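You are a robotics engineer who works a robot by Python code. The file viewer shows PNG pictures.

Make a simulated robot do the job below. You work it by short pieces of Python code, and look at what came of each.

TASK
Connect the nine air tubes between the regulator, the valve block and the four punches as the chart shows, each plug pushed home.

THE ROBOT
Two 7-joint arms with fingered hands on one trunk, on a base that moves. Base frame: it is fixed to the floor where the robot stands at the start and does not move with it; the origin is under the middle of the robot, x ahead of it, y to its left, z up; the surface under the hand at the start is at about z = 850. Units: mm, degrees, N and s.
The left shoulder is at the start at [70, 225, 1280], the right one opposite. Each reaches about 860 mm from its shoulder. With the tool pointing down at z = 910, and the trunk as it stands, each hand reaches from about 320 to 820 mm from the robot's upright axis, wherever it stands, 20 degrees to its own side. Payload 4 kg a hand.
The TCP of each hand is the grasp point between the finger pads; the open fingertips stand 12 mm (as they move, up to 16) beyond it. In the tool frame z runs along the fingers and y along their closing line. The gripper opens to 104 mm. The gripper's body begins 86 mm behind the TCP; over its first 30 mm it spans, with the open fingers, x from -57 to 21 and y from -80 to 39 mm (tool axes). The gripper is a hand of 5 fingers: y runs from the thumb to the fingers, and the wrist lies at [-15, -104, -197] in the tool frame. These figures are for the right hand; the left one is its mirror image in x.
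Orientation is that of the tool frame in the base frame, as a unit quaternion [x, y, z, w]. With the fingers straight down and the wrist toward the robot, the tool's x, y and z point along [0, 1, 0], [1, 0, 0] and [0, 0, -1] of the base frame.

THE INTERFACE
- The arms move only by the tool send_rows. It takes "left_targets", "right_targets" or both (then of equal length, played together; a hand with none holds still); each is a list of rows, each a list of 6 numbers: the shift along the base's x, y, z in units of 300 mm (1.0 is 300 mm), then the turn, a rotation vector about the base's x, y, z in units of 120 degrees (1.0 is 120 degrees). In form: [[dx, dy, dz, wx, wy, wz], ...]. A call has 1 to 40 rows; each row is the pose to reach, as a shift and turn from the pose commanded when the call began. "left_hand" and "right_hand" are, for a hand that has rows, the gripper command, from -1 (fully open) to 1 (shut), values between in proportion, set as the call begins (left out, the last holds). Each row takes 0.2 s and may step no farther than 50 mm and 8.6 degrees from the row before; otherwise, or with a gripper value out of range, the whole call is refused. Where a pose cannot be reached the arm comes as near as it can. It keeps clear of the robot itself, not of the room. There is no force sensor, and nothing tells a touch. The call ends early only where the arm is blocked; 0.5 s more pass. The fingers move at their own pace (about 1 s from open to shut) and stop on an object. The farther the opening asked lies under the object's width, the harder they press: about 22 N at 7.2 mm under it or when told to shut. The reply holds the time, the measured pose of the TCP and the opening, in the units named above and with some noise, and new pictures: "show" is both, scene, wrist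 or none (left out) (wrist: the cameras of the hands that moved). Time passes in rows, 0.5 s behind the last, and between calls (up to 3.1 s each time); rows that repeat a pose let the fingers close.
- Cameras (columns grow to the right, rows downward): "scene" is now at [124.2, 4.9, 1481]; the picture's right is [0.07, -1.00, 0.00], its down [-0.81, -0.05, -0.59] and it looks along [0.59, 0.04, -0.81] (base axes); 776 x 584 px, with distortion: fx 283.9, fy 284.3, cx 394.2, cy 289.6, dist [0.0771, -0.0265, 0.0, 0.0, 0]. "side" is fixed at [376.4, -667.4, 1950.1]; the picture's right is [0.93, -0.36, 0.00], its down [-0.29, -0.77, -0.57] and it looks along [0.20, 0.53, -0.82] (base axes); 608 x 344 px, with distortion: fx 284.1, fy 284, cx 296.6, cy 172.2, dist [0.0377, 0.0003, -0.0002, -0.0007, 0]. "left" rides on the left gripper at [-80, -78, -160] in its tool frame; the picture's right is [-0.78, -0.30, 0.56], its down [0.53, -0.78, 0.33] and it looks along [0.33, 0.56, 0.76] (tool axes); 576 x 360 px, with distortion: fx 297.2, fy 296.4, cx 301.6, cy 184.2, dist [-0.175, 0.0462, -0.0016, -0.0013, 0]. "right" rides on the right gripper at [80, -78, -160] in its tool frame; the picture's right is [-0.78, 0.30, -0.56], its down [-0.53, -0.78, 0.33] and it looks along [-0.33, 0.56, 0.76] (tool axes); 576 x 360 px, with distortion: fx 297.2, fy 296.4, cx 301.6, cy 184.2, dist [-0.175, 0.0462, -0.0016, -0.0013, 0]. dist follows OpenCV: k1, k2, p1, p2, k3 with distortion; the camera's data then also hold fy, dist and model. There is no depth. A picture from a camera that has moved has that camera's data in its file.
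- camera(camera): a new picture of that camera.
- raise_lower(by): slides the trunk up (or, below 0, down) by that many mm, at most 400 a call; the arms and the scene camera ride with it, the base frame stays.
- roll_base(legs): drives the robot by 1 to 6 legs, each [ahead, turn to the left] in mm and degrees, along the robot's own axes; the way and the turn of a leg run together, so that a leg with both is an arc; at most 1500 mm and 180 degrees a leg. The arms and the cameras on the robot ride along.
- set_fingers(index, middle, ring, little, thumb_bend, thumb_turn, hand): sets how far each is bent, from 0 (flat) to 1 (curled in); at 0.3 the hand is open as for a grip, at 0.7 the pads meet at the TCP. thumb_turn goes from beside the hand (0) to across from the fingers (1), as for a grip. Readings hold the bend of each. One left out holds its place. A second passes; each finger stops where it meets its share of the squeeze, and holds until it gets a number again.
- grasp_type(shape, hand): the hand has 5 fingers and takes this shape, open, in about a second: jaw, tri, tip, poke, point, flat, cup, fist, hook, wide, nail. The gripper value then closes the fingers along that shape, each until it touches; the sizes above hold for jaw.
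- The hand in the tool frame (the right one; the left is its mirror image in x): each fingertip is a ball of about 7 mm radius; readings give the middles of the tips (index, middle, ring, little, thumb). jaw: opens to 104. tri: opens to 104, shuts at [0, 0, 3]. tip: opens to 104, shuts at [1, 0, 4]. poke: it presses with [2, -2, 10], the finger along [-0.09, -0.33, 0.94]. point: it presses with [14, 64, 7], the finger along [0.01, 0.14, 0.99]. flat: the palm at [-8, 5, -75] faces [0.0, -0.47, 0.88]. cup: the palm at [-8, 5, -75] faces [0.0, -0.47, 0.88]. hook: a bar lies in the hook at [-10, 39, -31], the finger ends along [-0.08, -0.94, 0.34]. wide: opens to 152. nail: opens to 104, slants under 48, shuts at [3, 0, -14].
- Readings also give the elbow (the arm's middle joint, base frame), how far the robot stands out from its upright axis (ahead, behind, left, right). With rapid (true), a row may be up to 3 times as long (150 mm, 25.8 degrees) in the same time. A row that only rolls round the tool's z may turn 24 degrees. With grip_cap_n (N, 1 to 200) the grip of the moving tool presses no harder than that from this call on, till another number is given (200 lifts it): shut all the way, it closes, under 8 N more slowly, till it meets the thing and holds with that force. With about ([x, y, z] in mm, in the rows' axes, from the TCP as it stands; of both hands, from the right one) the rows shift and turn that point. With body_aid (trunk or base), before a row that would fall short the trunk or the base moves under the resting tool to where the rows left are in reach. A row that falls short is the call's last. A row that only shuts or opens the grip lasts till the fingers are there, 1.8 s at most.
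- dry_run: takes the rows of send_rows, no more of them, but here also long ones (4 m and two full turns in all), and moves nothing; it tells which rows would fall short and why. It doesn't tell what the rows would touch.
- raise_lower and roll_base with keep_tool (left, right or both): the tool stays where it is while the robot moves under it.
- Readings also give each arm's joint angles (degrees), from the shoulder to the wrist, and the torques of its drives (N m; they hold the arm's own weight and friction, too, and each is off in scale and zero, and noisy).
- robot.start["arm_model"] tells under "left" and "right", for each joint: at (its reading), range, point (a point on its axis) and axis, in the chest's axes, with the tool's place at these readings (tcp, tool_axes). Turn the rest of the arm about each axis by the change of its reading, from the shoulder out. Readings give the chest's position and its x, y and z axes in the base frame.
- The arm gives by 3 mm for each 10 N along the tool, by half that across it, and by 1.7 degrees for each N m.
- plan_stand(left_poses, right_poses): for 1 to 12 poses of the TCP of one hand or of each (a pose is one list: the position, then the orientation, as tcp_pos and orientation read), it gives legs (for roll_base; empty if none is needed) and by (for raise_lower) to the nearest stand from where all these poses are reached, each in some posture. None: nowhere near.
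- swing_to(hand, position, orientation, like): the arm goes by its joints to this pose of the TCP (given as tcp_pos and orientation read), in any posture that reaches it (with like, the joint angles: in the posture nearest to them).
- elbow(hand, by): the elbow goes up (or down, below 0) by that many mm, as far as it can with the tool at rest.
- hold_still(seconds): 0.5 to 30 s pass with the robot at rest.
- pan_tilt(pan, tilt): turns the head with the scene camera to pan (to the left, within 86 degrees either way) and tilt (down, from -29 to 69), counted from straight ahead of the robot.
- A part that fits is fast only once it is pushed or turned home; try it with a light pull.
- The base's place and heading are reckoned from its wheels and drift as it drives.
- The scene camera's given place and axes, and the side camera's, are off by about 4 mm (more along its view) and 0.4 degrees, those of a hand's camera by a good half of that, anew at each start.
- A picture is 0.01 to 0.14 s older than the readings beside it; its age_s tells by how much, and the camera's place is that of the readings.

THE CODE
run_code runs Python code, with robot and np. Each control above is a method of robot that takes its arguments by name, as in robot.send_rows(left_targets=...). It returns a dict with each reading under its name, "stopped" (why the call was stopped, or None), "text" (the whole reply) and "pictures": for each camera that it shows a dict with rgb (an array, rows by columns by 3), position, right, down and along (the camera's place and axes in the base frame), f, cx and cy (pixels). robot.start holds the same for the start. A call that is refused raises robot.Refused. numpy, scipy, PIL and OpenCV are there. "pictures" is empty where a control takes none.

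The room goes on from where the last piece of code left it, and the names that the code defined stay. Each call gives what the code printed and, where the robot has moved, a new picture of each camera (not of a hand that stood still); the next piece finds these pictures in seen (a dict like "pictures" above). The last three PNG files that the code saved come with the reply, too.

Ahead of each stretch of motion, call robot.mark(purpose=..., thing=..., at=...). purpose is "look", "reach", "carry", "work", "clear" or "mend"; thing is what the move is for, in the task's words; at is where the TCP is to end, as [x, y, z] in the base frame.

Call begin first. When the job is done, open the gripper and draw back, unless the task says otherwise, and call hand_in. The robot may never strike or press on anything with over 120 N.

Request:
begin()

```text
The code runs in /workdir/runs/start0.
clock: 0.0
left_tcp_pos: [569.8, 217.7, 1211.5]
left_orientation: [0.707, 0.707, 0.0, 0.0]
left_finger_gap: 103.5
left_shape: jaw
left_bend: [0.3, 0.3, 0.3, 0.3, 0.3, 0.97]
left_fingertips: [[-6.2, 57.4, 3.0], [11.2, 59.2, 4.0], [28.4, 59.9, 0.5], [43.4, 57.9, -19.4], [0.3, -59.4, 1.6]]
left_joint angles: [69.0, 37.2, -35.6, 106.2, 49.9, -108.4, 40.4]
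left_joint torques: [16.2, 2.71, 4.64, 1.08, -0.78, 0.81, 0.12]
left_elbow: [326.3, 413.9, 1195.7]
right_tcp_pos: [556.0, -184.8, 1223.8]
right_orientation: [0.707, 0.707, -0.001, 0.0]
right_finger_gap: 103.7
right_shape: jaw
right_bend: [0.3, 0.3, 0.3, 0.3, 0.3, 0.97]
right_fingertips: [[5.9, 57.8, 2.9], [-10.6, 58.9, 4.1], [-28.0, 59.6, 0.0], [-42.2, 56.9, -19.3], [0.6, -59.3, 2.0]]
right_joint angles: [84.6, 43.0, -56.7, 108.6, -117.9, 100.2, -126.0]
right_joint torques: [13.99, -2.25, 5.42, -0.41, -0.46, -0.37, 0.17]
right_elbow: [321.5, -438.4, 1268.3]
trunk travel left (down, up): [-775.0, 165.0]
robot x, y, heading: [3.6, -0.4, 0.0]
stands out: [646.0, 270.0, 495.0, 516.0]
chest position: [1.1, -1.6, 1279.5]
chest axes: [[1.0, 0.0, -0.0002], [0.0, 1.0, 0.0], [0.0002, 0.0, 1.0]]
head pan, tilt: [3.8, 53.8]
at 0 s; pictures: scene, right, left, side
```

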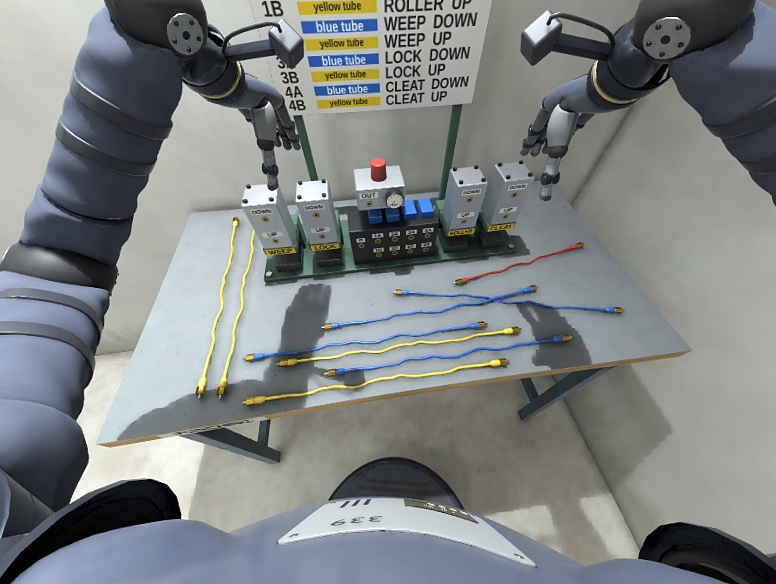

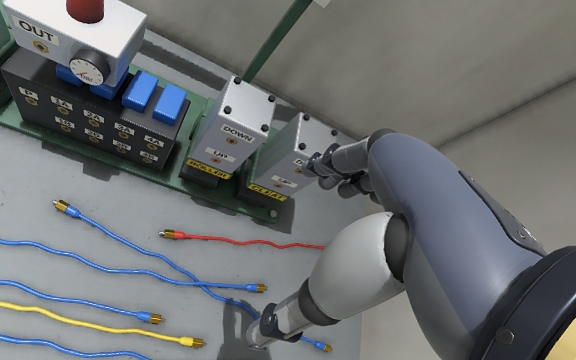

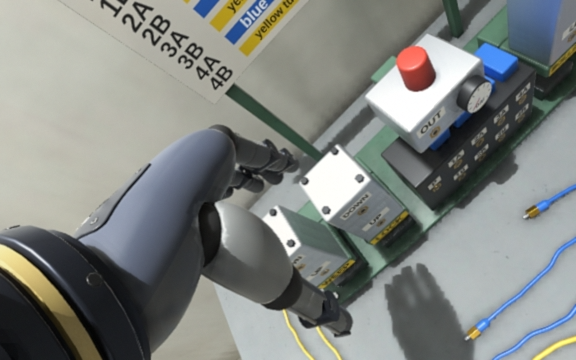

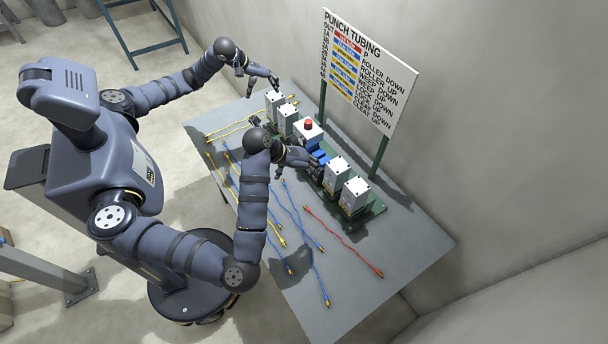

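```python
import numpy as np, cv2, os, json
from PIL import Image
print(os.getcwd())
st=robot.start
print(st.keys())
for k,v in st['pictures'].items():
    print(k,{a:(b if a!='rgb' else b.shape) for a,b in v.items()})
print(st['arm_model'])
def save(img,name,s=1,box=None):
    if box is not None:
        x0,y0,x1,y1=box; img=img[y0:y1,x0:x1]
    if s!=1: img=cv2.resize(img,None,fx=s,fy=s,interpolation=cv2.INTER_CUBIC)
    Image.fromarray(img).save(name)
P0=st['pictures']
save(P0['scene']['rgb'],'a.png',4,(220,130,560,300))
save(P0['scene']['rgb'],'b.png',3,(170,200,650,430))
save(P0['side']['rgb'],'c.png',5,(290,0,440,160))
```

```text
/workdir/runs/start0
dict_keys(['stopped', 'text', 'clock', 'left_tcp_pos', 'left_orientation', 'left_finger_gap', 'left_shape', 'left_bend', 'left_fingertips', 'left_joint angles', 'left_joint torques', 'left_elbow', 'right_tcp_pos', 'right_orientation', 'right_finger_gap', 'right_shape', 'right_bend', 'right_fingertips', 'right_joint angles', 'right_joint torques', 'right_elbow', 'trunk travel left (down, up)', 'robot x, y, heading', 'stands out', 'chest position', 'chest axes', 'head pan, tilt', 'pictures', 'arm_model'])
scene {'position': array([ 124.2,    4.9, 1481. ]), 'right': array([ 0.0656, -0.9978,  0.    ]), 'down': array([-0.8056, -0.0529, -0.5901]), 'along': array([ 0.5888,  0.0387, -0.8073]), 'f': 283.9, 'cx': 394.2, 'cy': 289.6, 'fy': 284.3, 'dist': array([ 0.0771, -0.0265,  0.    ,  0.    ,  0.    ]), 'model': 'radial', 'age_s': 0.023, 'rgb': (584, 776, 3)}
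right {'position': array([ 476.1, -104.5, 1383.3]), 'right': array([ 0.2966, -0.7764,  0.5561]), 'down': array([-0.7767, -0.5349, -0.3327]), 'along': array([ 0.5557, -0.3333, -0.7616]), 'f': 297.2, 'cx': 301.6, 'cy': 184.2, 'fy': 296.4, 'dist': array([-0.175 ,  0.0462, -0.0016, -0.0013,  0.    ]), 'model': 'radial', 'age_s': 0.049, 'rgb': (360, 576, 3)}
left {'position': array([ 492.9,  137.1, 1372.6]), 'right': array([-0.2963, -0.7762, -0.5565]), 'down': array([-0.7768,  0.5348, -0.3324]), 'along': array([ 0.5556,  0.3339, -0.7614]), 'f': 297.2, 'cx': 301.6, 'cy': 184.2, 'fy': 296.4, 'dist': array([-0.175 ,  0.0462, -0.0016, -0.0013,  0.    ]), 'model': 'radial', 'age_s': 0.03, 'rgb': (360, 576, 3)}
side {'position': array([ 376.4, -667.4, 1950.1]), 'right': array([ 0.9343, -0.3565,  0.    ]), 'down': array([-0.2927, -0.767 , -0.571 ]), 'along': array([ 0.2036,  0.5335, -0.821 ]), 'f': 284.1, 'cx': 296.6, 'cy': 172.2, 'fy': 284.0, 'dist': array([ 0.0377,  0.0003, -0.0002, -0.0007,  0.    ]), 'model': 'radial', 'age_s': 0.028, 'rgb': (344, 608, 3)}
{'left': {'at': [68.99, 37.19, -35.63, 106.25, 49.88, -108.41, 40.39], 'range': [[-66.0, 170.0], [-23.0, 147.0], [-147.0, 147.0], [2.0, 144.0], [-164.0, 164.0], [-115.0, 115.0], [-172.0, 172.0]], 'point': [[69.7, 155.0, 0.1], [69.7, 225.0, 0.1], [143.4, 284.8, -28.2], [327.5, 415.2, -81.5], [383.7, 363.2, -15.2], [465.3, 233.7, 129.6], [498.4, 233.7, 85.7]], 'axis': [[0.0, -1.0, 0.0], [0.3583, 0.0, 0.9336], [-0.7437, -0.6045, 0.2855], [0.25, -0.6475, -0.7199], [-0.3872, 0.6146, -0.6873], [-0.5175, -0.7618, -0.3897], [-0.6017, 0.0002, 0.7987]], 'slides': [False, False, False, False, False, False, False], 'tcp': [569.8, 218.6, -67.6], 'tool_axes': [[0.0, 1.0, -0.0003], [1.0, 0.0, -0.0001], [-0.0001, -0.0003, -1.0]]}, 'right': {'at':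 [84.57, 43.02, -56.68, 108.6, -117.92, 100.19, -125.96], 'range': [[-66.0, 170.0], [-23.0, 147.0], [-147.0, 147.0], [2.0, 144.0], [-164.0, 164.0], [-115.0, 115.0], [-172.0, 172.0]], 'point': [[69.7, -155.0, 0.1], [69.7, -225.0, 0.1], [141.8, -292.5, -6.8], [322.3, -437.9, -12.9], [375.3, -367.9, 37.5], [450.1, -200.0, 140.7], [483.2, -200.0, 96.7]], 'axis': [[0.0, -1.0, 0.0], [-0.0945, 0.0, -0.9955], [0.7279, -0.6822, -0.0691], [-0.2941, -0.4016, 0.8673], [0.355, 0.7966, 0.4893], [-0.6464, 0.5873, -0.4872], [0.6019, 0.0001, -0.7985]], 'slides': [False, False, False, False, False, False, False], 'tcp': [554.6, -185.0, -56.6], 'tool_axes': [[0.0, 1.0, 0.0001], [1.0, 0.0, 0.0002], [0.0002, 0.0001, -1.0]]}}
at 0 s; pictures: a.png, b.png, c.png
```

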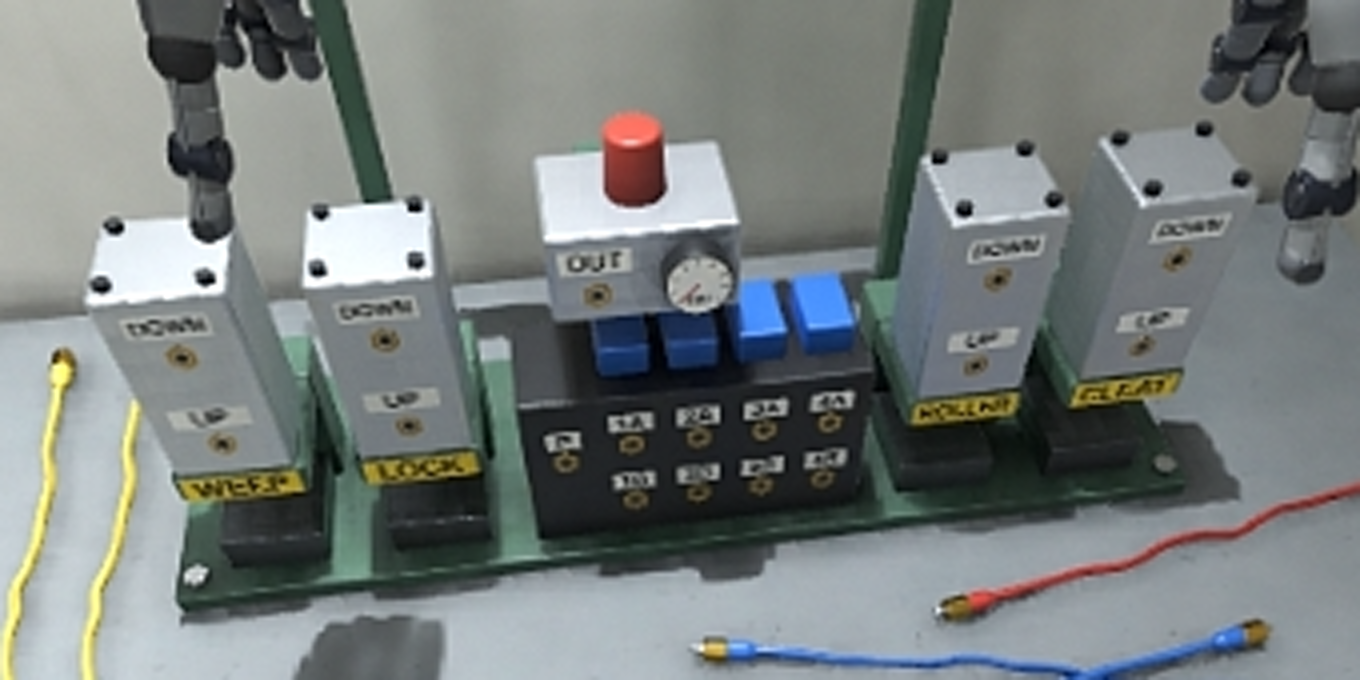

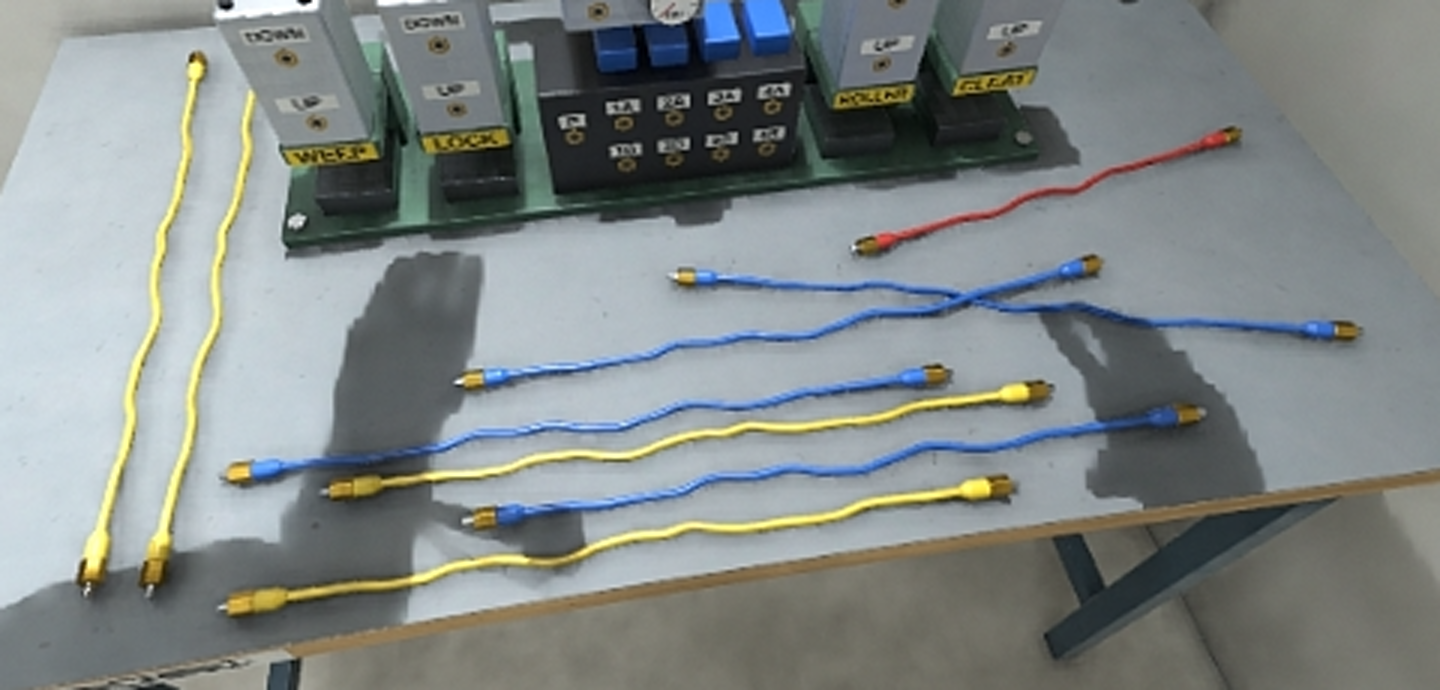

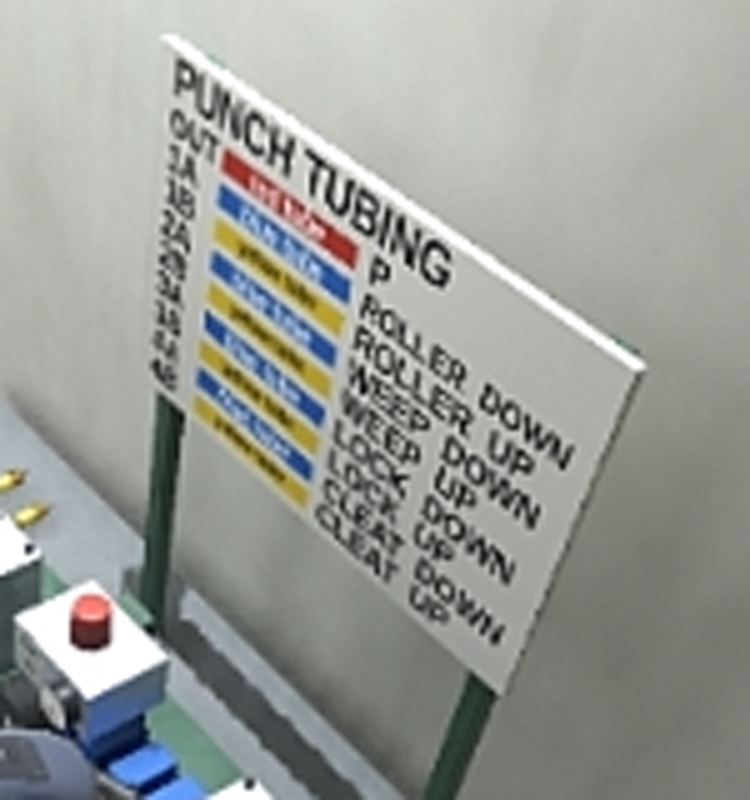

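```python
from scipy.spatial.transform import Rotation as Rot
from scipy.optimize import least_squares
np.set_printoptions(precision=2,suppress=True,linewidth=160)
def Kd(c): return np.array([[c['f'],0,c['cx']],[0,c['fy'],c['cy']],[0,0,1.]]),np.array(c['dist'],float)
def Rc(c):
    M=np.array([c['right'],c['down'],c['along']],float)
    u,s,vt=np.linalg.svd(M); return u@vt
def proj(c,P):
    P=np.atleast_2d(np.array(P,float)); K,d=Kd(c)
    X=(P-c['position'])@Rc(c).T
    uv,_=cv2.projectPoints(X,np.zeros(3),np.zeros(3),K,d); return uv.reshape(-1,2)
def ray(c,uv):
    K,d=Kd(c)
    n=cv2.undistortPointsIter(np.array(uv,float).reshape(-1,1,2),K,d,None,None,(cv2.TERM_CRITERIA_COUNT|cv2.TERM_CRITERIA_EPS,100,1e-9)).reshape(-1,2)
    v=np.c_[n,np.ones(len(n))]@Rc(c); return v/np.linalg.norm(v,axis=1)[:,None]
def onz(c,uv,z):
    v=ray(c,uv); t=(z-c['position'][2])/v[:,2]; return c['position']+v*t[:,None]
def onplane(c,uv,p0,n):
    v=ray(c,uv); t=((np.array(p0)-c['position'])@n)/(v@n); return c['position']+v*t[:,None]
def tri(obs):
    A=np.zeros((3,3));b=np.zeros(3)
    for c,uv in obs:
        v=ray(c,uv)[0]; M=np.eye(3)-np.outer(v,v); A+=M; b+=M@c['position']
    X=np.linalg.solve(A,b)
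    return X,[ (proj(c,X)[0]-np.array(uv)).round(1) for c,uv in obs]
def shot(name,n=6):
    acc=None;cs=[]
    for i in range(n):
        r=robot.camera(camera=name); c=r['pictures'][name]; cs.append(c)
        acc=c['rgb'].astype(float) if acc is None else acc+c['rgb']
    c=dict(cs[-1]); c['rgb']=np.clip(acc/n+.5,0,255).astype(np.uint8)
    for k in('position','right','down','along'): c[k]=np.mean([q[k] for q in cs],0)
    c['spread']=np.std([q['position'] for q in cs],0)
    c['r']={k:v for k,v in r.items() if k!='pictures'}
    return c
def zoom(c,name,box,s,pts=None,grid=10):
    x0,y0,x1,y1=box; img=c['rgb'][y0:y1,x0:x1]
    img=np.ascontiguousarray(cv2.resize(img,None,fx=s,fy=s,interpolation=cv2.INTER_CUBIC))
    if grid:
        for x in range((x0+grid-1)//grid*grid,x1,grid):
            X=int((x-x0+.5)*s); cv2.line(img,(X,0),(X,6),(255,0,255),1)
            if x%(2*grid)==0: cv2.putText(img,str(x),(X-12,18),0,.4,(255,0,255),1)
        for y in range((y0+grid-1)//grid*grid,y1,grid):
            Y=int((y-y0+.5)*s); cv2.line(img,(0,Y),(6,Y),(255,0,255),1)
            if y%(2*grid)==0: cv2.putText(img,str(y),(8,Y+4),0,.4,(255,0,255),1)
    if pts is not None:
        for p in np.atleast_2d(pts):
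            X=int(round((p[0]-x0+.5)*s-.5));Y=int(round((p[1]-y0+.5)*s-.5))
            cv2.drawMarker(img,(X,Y),(0,255,0),cv2.MARKER_CROSS,9,1)
    if name: Image.fromarray(img).save(name)
    return img
S0={k:shot(k) for k in('scene','side','left','right')}
for k in S0: print(k,S0[k]['position'],S0[k]['spread'])
print(S0['scene']['r'])
zoom(S0['right'],'a.png',(0,0,360,360),4)
zoom(S0['left'],'b.png',(250,20,576,360),4)
zoom(S0['side'],'c.png',(180,70,460,344),5);
```

```text
scene [ 124.2    4.9 1481. ] [0. 0. 0.]
side [ 376.4 -667.4 1950.1] [0. 0. 0.]
left [ 492.9  137.1 1372.6] [0. 0. 0.]
right [ 476.1 -104.5 1383.3] [0. 0. 0.]
{'stopped': None, 'text': 'taken', 'taken': ''}
at 0 s; pictures: a.png, b.png, c.png
```

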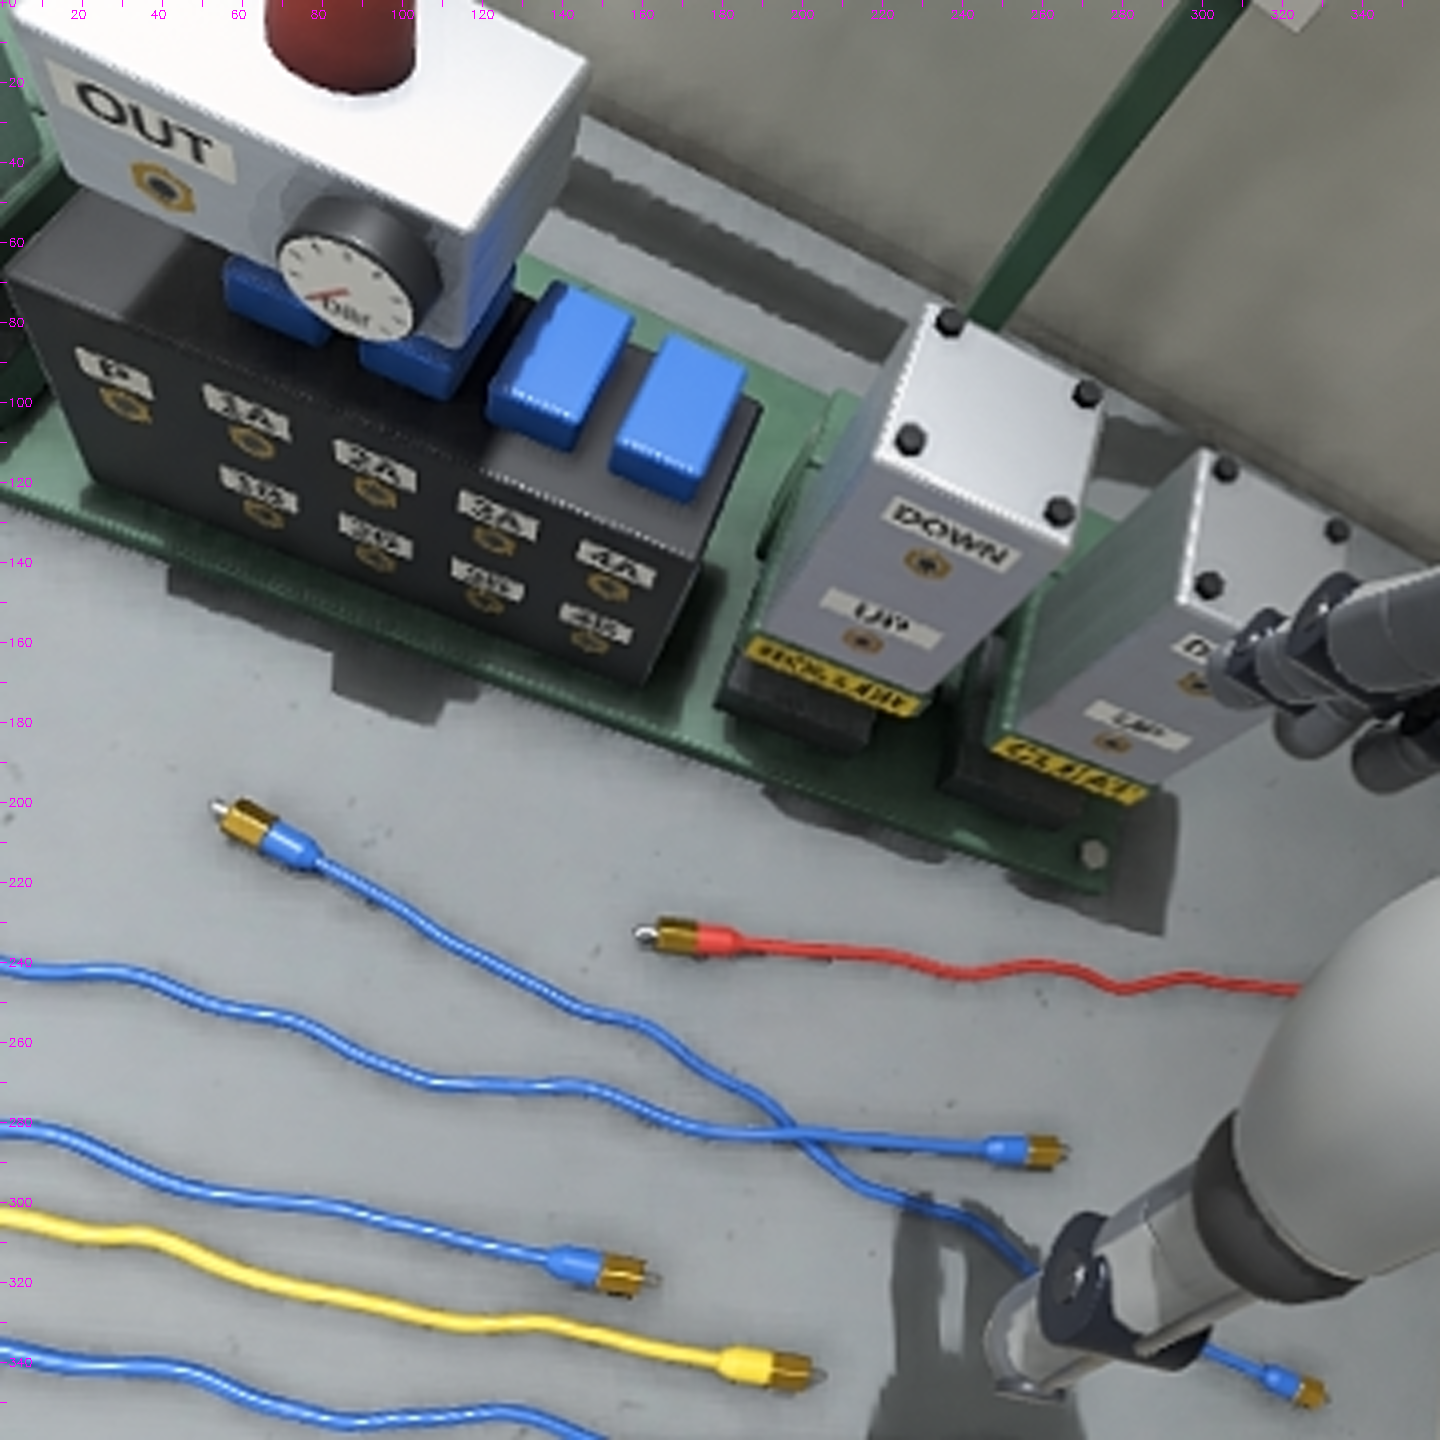

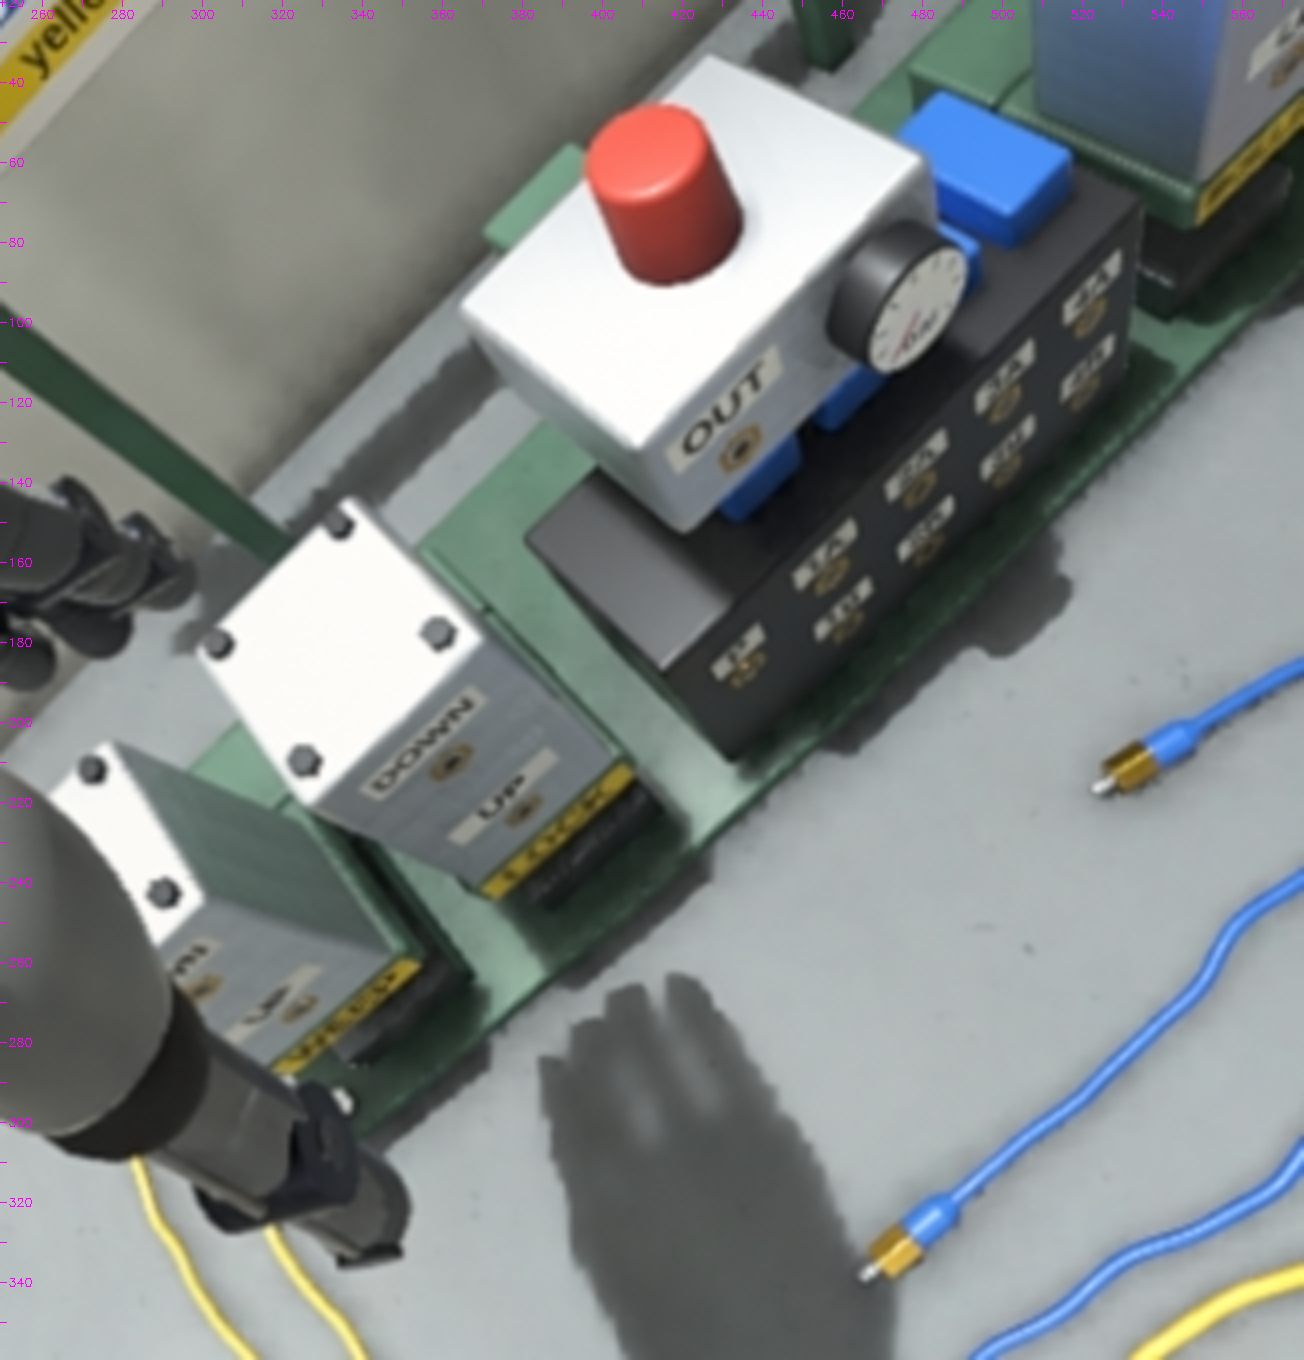

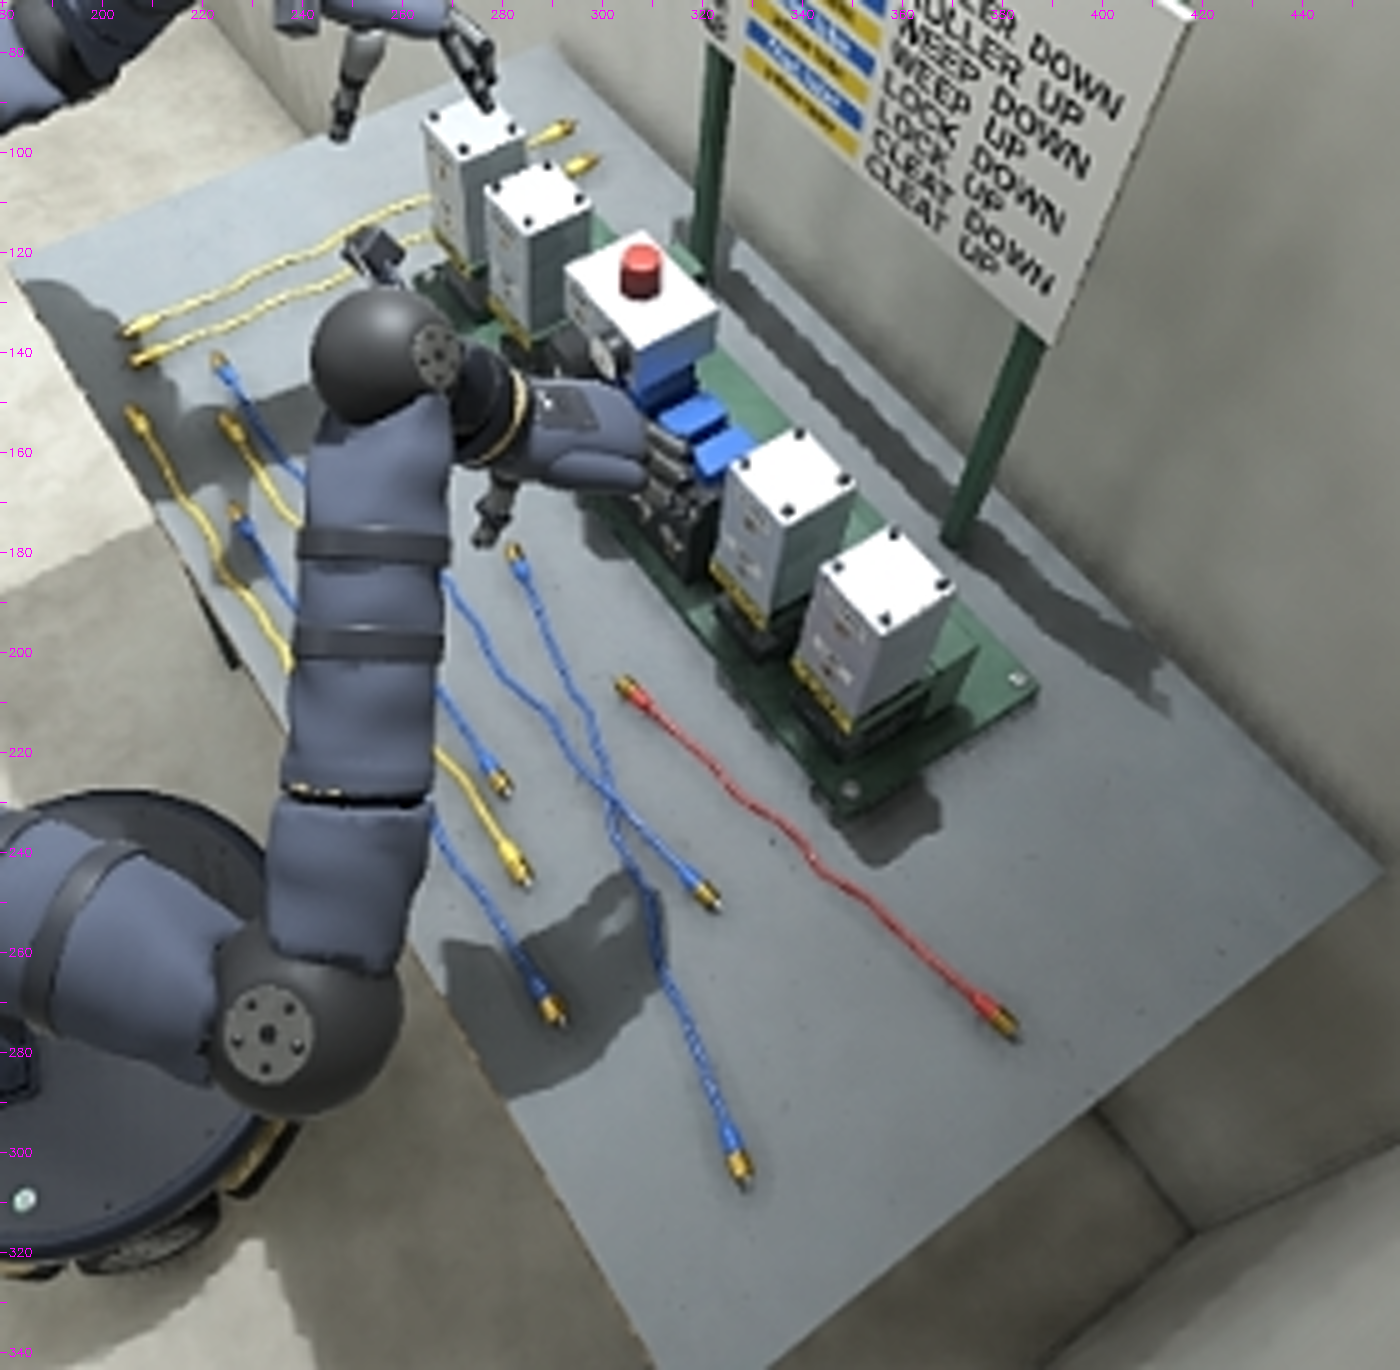

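```python
zoom(S0['scene'],'a.png',(235,150,395,290),9)
zoom(S0['scene'],'b.png',(380,150,540,290),9)
zoom(S0['scene'],'c.png',(185,300,375,420),8);
```

```text
at 0 s; pictures: a.png, b.png, c.png
```

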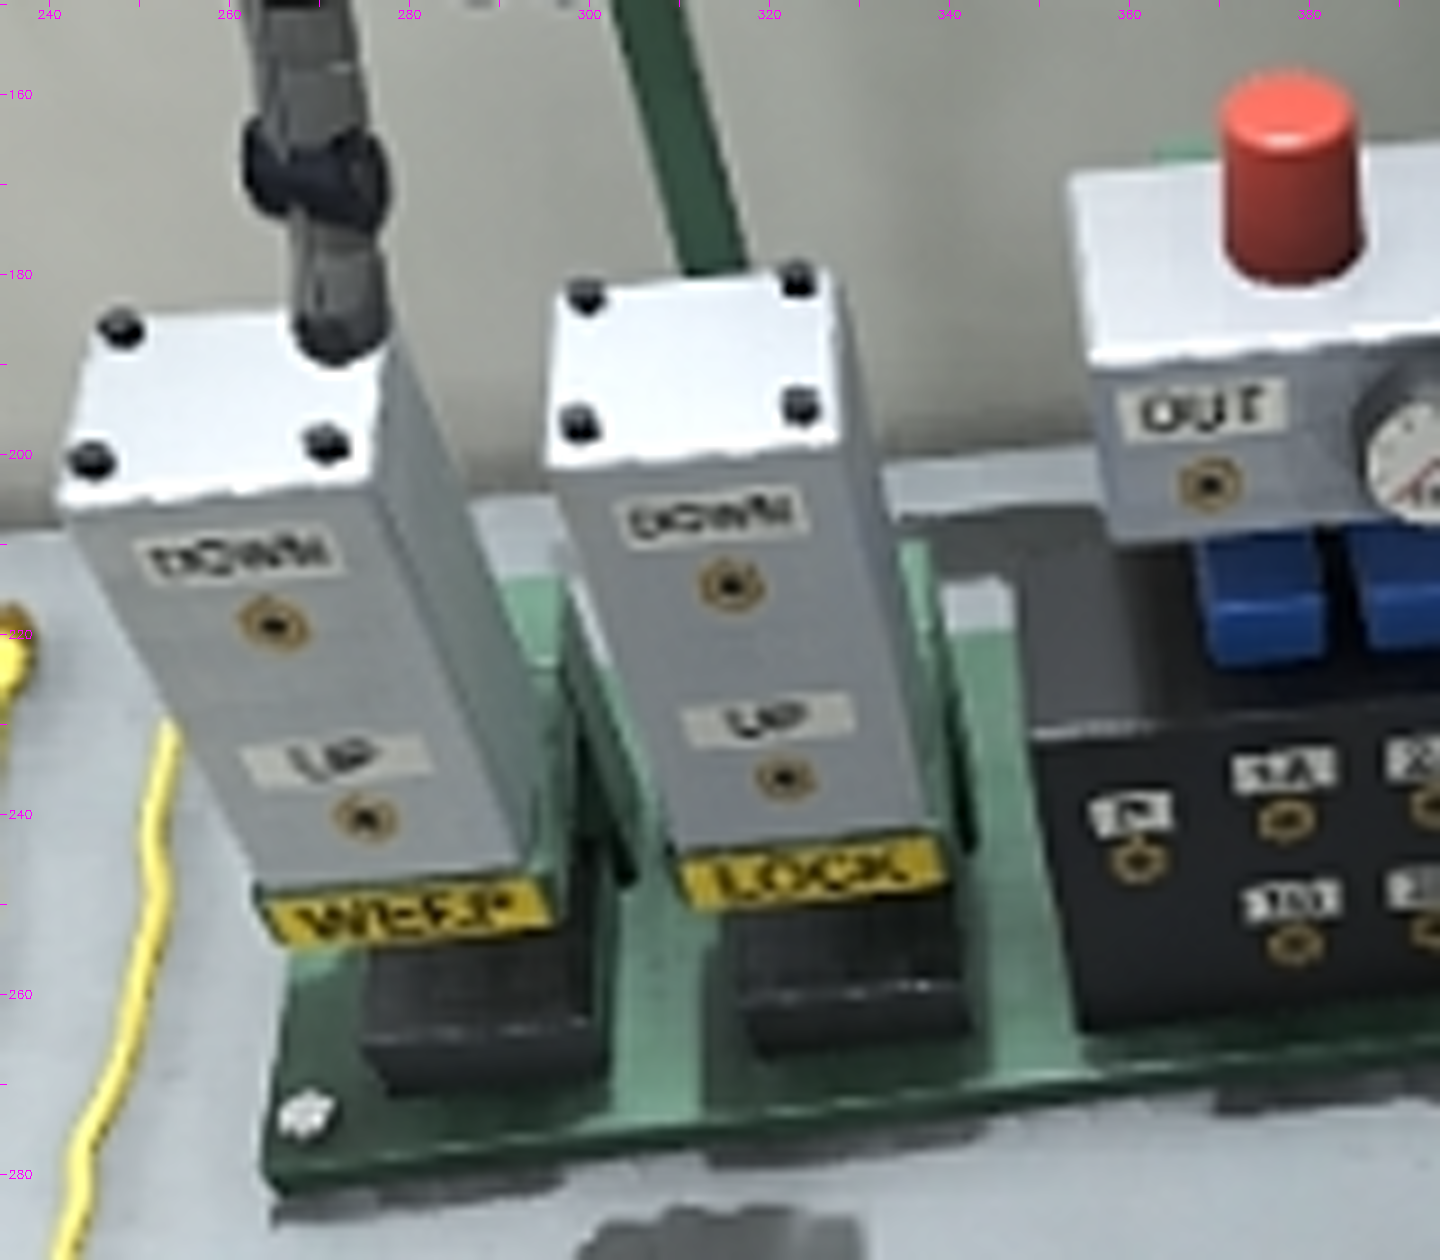

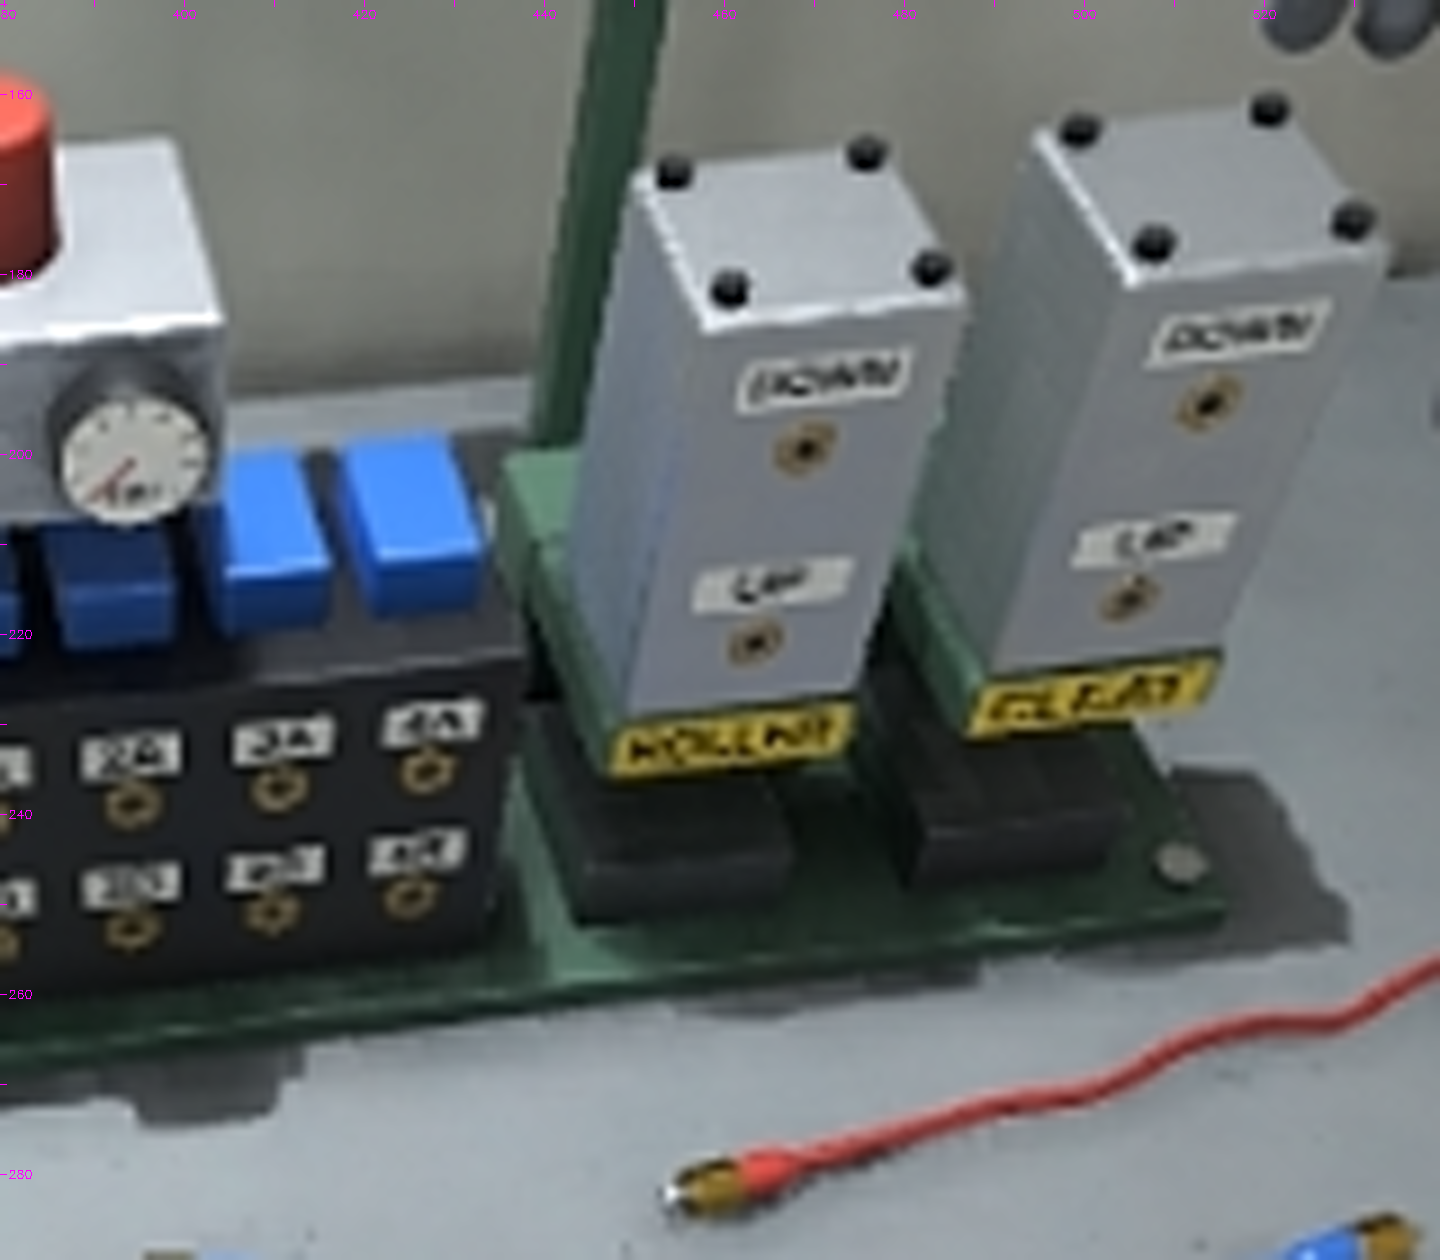

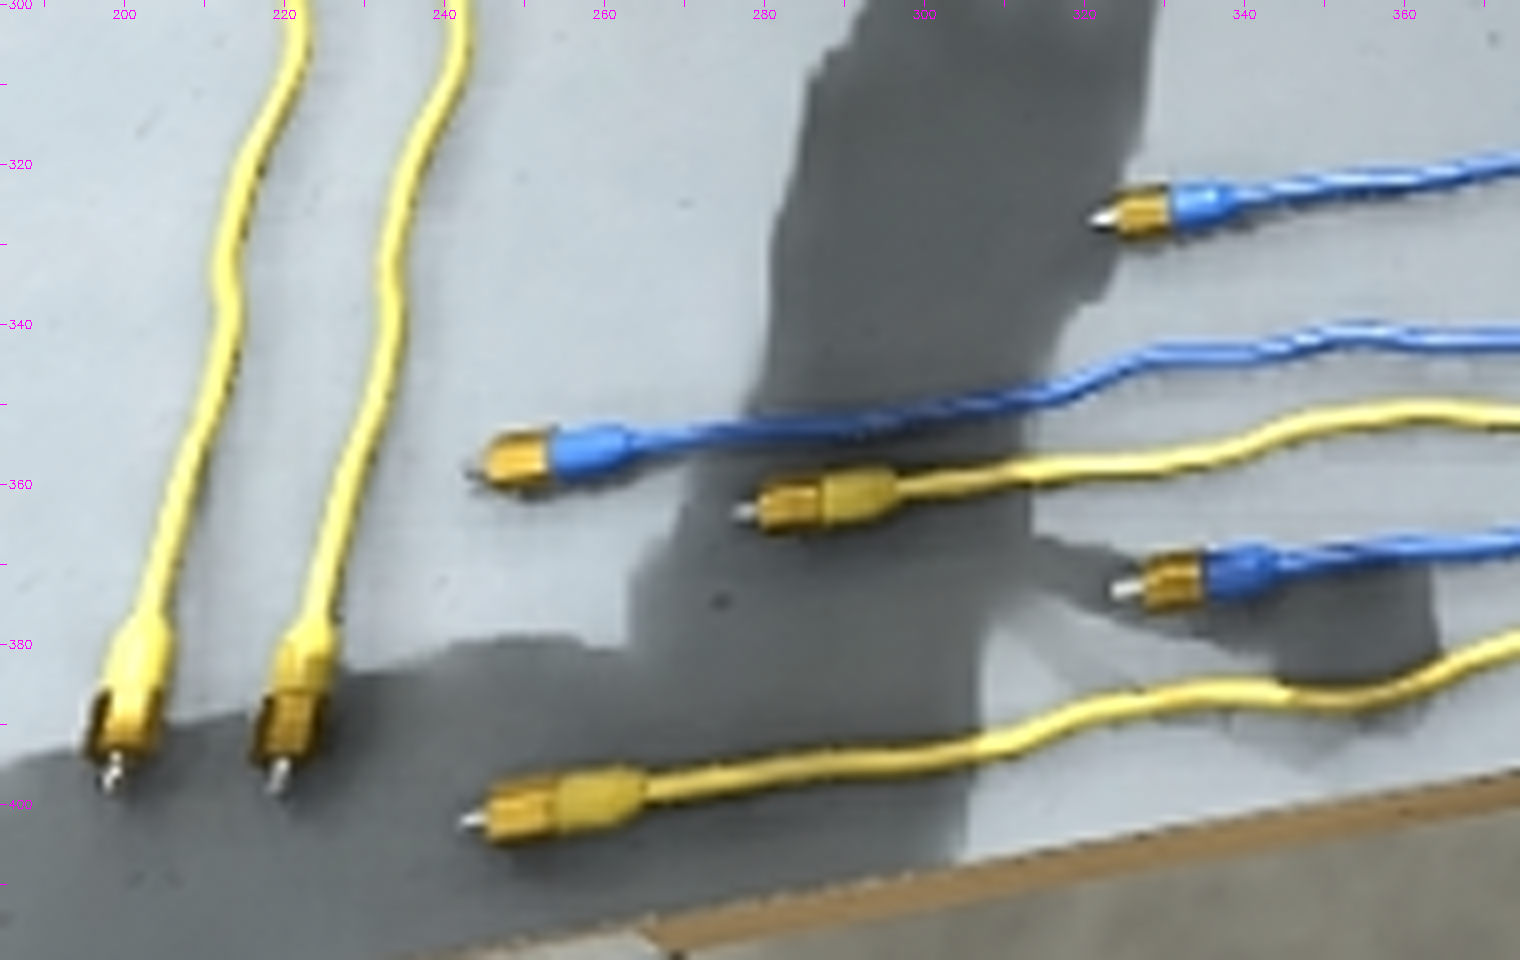

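```python
def Z(x0,y0,s,d): return {k:(x0+(v[0]+.5)/s-.5,y0+(v[1]+.5)/s-.5) for k,v in d.items()}
ob={}
ob['scene']={**Z(235,150,9,dict(WD=(274,625),WU=(365,819),LD=(731,586),LU=(785,778),OUT=(1210,485),P=(1138,861),A1=(1286,820),B1=(1295,945),wBL=(121,329),wFL=(92,461),wFR=(326,444),lBL=(586,297),lBR=(796,279),lFL=(579,424),lFR=(800,405),pFL=(304,1113),knob=(1288,108))),
 **Z(380,150,9,dict(A2=(132,804),A3=(280,788),A4=(427,771),B2=(132,929),B3=(271,913),B4=(410,897),RD=(805,449),RU=(755,642),CD=(1209,403),CU=(1130,598),rBL=(674,172),rBR=(866,154),rFL=(729,290),rFR=(931,268),cBL=(1079,130),cBR=(1269,110),cFL=(1153,243),cFR=(1352,221),pFR=(1181,862)))}
ob['right']=Z(0,0,4,dict(OUT=(163,187),P=(126,405),A1=(252,442),A2=(376,492),A3=(494,540),A4=(608,587),B1=(264,514),B2=(376,557),B3=(484,599),B4=(589,641),RD=(927,564),RU=(862,640),CU=(1112,742),rBL=(950,322),rBR=(1086,393),rFL=(910,439),rFR=(1059,511),cBL=(1225,469),cBR=(1337,530),cFL=(1209,585),pFR=(1093,854)))
ob['left']=Z(250,20,4,dict(OUT=(741,449),P=(745,667),A1=(832,570),A2=(918,486),A3=(1005,401),A4=(1090,315),B1=(848,627),B2=(928,548),B3=(1006,470),B4=(1083,392),LD=(451,763),LU=(523,810),WU=(298,1009),lBL=(217,643),lBR=(339,525),lFL=(304,761),lFR=(438,633),wBR=(92,769),wFR=(163,892),knob=(648,150)))
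ob['side']=Z(180,70,5,dict(wFL=(434,117),wFR=(463,149),wBR=(511,128),lFL=(496,186),lFR=(528,221),lBL=(547,166),lBR=(579,198),rFL=(745,464),rFR=(788,510),rBL=(799,433),rBR=(844,479),cFL=(838,567),cFR=(886,619),cBL=(894,534),cBR=(943,584),pFR=(850,791),knob=(641,258)))
def adj(c,p):
    c2=dict(c); R=Rc(c); 
    c2['position']=c['position']+p[:3]@R
    Rn=Rot.from_rotvec(np.radians(p[3:6])).as_matrix().T@R
    c2['right'],c2['down'],c2['along']=Rn; return c2
names=sorted({k for o in ob.values() for k in o if sum(k in q for q in ob.values())>=2})
X0={k:tri([(S0[c],ob[c][k]) for c in ob if k in ob[c]])[0] for k in names}
cams=list(ob)
sig={'scene':[3,3,5,.3,.3,.3],'side':[3,3,5,.3,.3,.3],'left':[2,2,3,.2,.2,.2],'right':[2,2,3,.2,.2,.2]}
def res(x):
    r=[];X=dict(zip(names,x[24:].reshape(-1,3)))
    for i,c in enumerate(cams):
        p=x[6*i:6*i+6]; cc=adj(S0[c],p); ks=[k for k in ob[c] if k in X]
        r+=list(((proj(cc,[X[k] for k in ks])-np.array([ob[c][k] for k in ks]))/.3).ravel()); r+=list(p/np.array(sig[c]))
    return np.array(r)
sol=least_squares(res,np.r_[np.zeros(24),np.concatenate([X0[k] for k in names])])
print(np.sqrt(np.mean(sol.fun**2)))
CP={c:sol.x[6*i:6*i+6] for i,c in enumerate(cams)}
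for c in CP: print(c,CP[c])
XB=dict(zip(names,sol.x[24:].reshape(-1,3)))
for k in names: print(k,XB[k],X0[k])
```

```text
0.45864381578695534
scene [ 0.57 -0.44  5.05  0.04 -0.03 -0.04]
right [ 2.16 -1.18  3.72 -0.02  0.3   0.2 ]
left [-0.4   3.42 -3.18 -0.3   0.09  0.17]
side [ 0.3  -0.42  0.5   0.15  0.09 -0.26]
A1 [667.98  83.74 951.28] [664.88  84.41 956.87]
A2 [678.37  41.03 949.76] [675.36  42.   955.33]
A3 [687.56  -2.11 950.08] [684.89  -0.71 955.03]
A4 [696.72 -45.26 950.66] [694.4  -43.56 955.02]
B1 [668.02  84.44 897.11] [664.97  84.85 903.57]
B2 [677.86  41.3  897.53] [675.11  42.17 903.17]
B3 [687.71  -1.57 897.3 ] [685.24  -0.3  902.39]
B4 [697.44 -44.8  896.82] [695.21 -43.23 901.55]
CU [ 740.41 -242.61  986.83] [ 729.58 -237.57  995.93]
LD [ 638.21  217.7  1050.4 ] [ 645.83  219.47 1045.1 ]
LU [638.64 217.96 985.04] [646.99 219.93 977.76]
OUT [ 665.03   98.04 1067.49] [ 660.85   98.14 1073.71]
P [659.3  127.83 939.02] [655.91 127.64 945.74]
RD [ 717.12 -135.36 1050.31] [ 704.45 -131.82 1060.84]
RU [ 716.72 -134.91  986.23] [ 704.81 -131.54  997.06]
WU [614.72 326.   984.68] [623.83 331.18 975.14]
cBL [ 796.3  -203.98 1093.4 ] [ 794.88 -203.95 1091.8 ]
cBR [ 808.1  -255.1  1093.35] [ 806.82 -255.21 1091.77]
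cFL [ 745.36 -215.45 1093.4 ] [ 743.72 -215.52 1091.91]
cFR [ 756.96 -266.37 1093.35] [ 753.96 -268.58 1094.49]
knob [ 709.27   78.72 1140.38] [ 710.05   77.45 1140.86]
lBL [ 695.09  257.41 1091.56] [ 694.7   255.35 1092.74]
lBR [ 704.23  205.57 1093.5 ] [ 705.03  204.33 1094.34]
lFL [ 642.61  245.28 1093.08] [ 643.52  244.3  1093.48]
lFR [ 653.76  194.26 1093.49] [ 654.77  193.29 1093.98]
pFR [ 752.6  -296.65  871.88] [ 750.06 -296.99  869.43]
rBL [ 771.63  -96.21 1093.99] [ 769.64  -95.52 1093.01]
rBR [ 784.38 -146.9  1092.9 ] [ 782.73 -146.57 1091.62]
rFL [ 721.69 -107.45 1092.94] [ 719.34 -107.01 1092.01]
rFR [ 732.69 -158.38 1093.5 ] [ 730.86 -158.09 1092.35]
wBR [ 679.88  312.16 1094.92] [ 677.48  303.43 1101.19]
wFL [ 619.66  353.76 1092.  ] [ 618.7   354.04 1091.16]
wFR [ 630.89  302.68 1092.11] [ 632.3   302.12 1091.6 ]
at 0 s; pictures: none, as the robot has not moved
```

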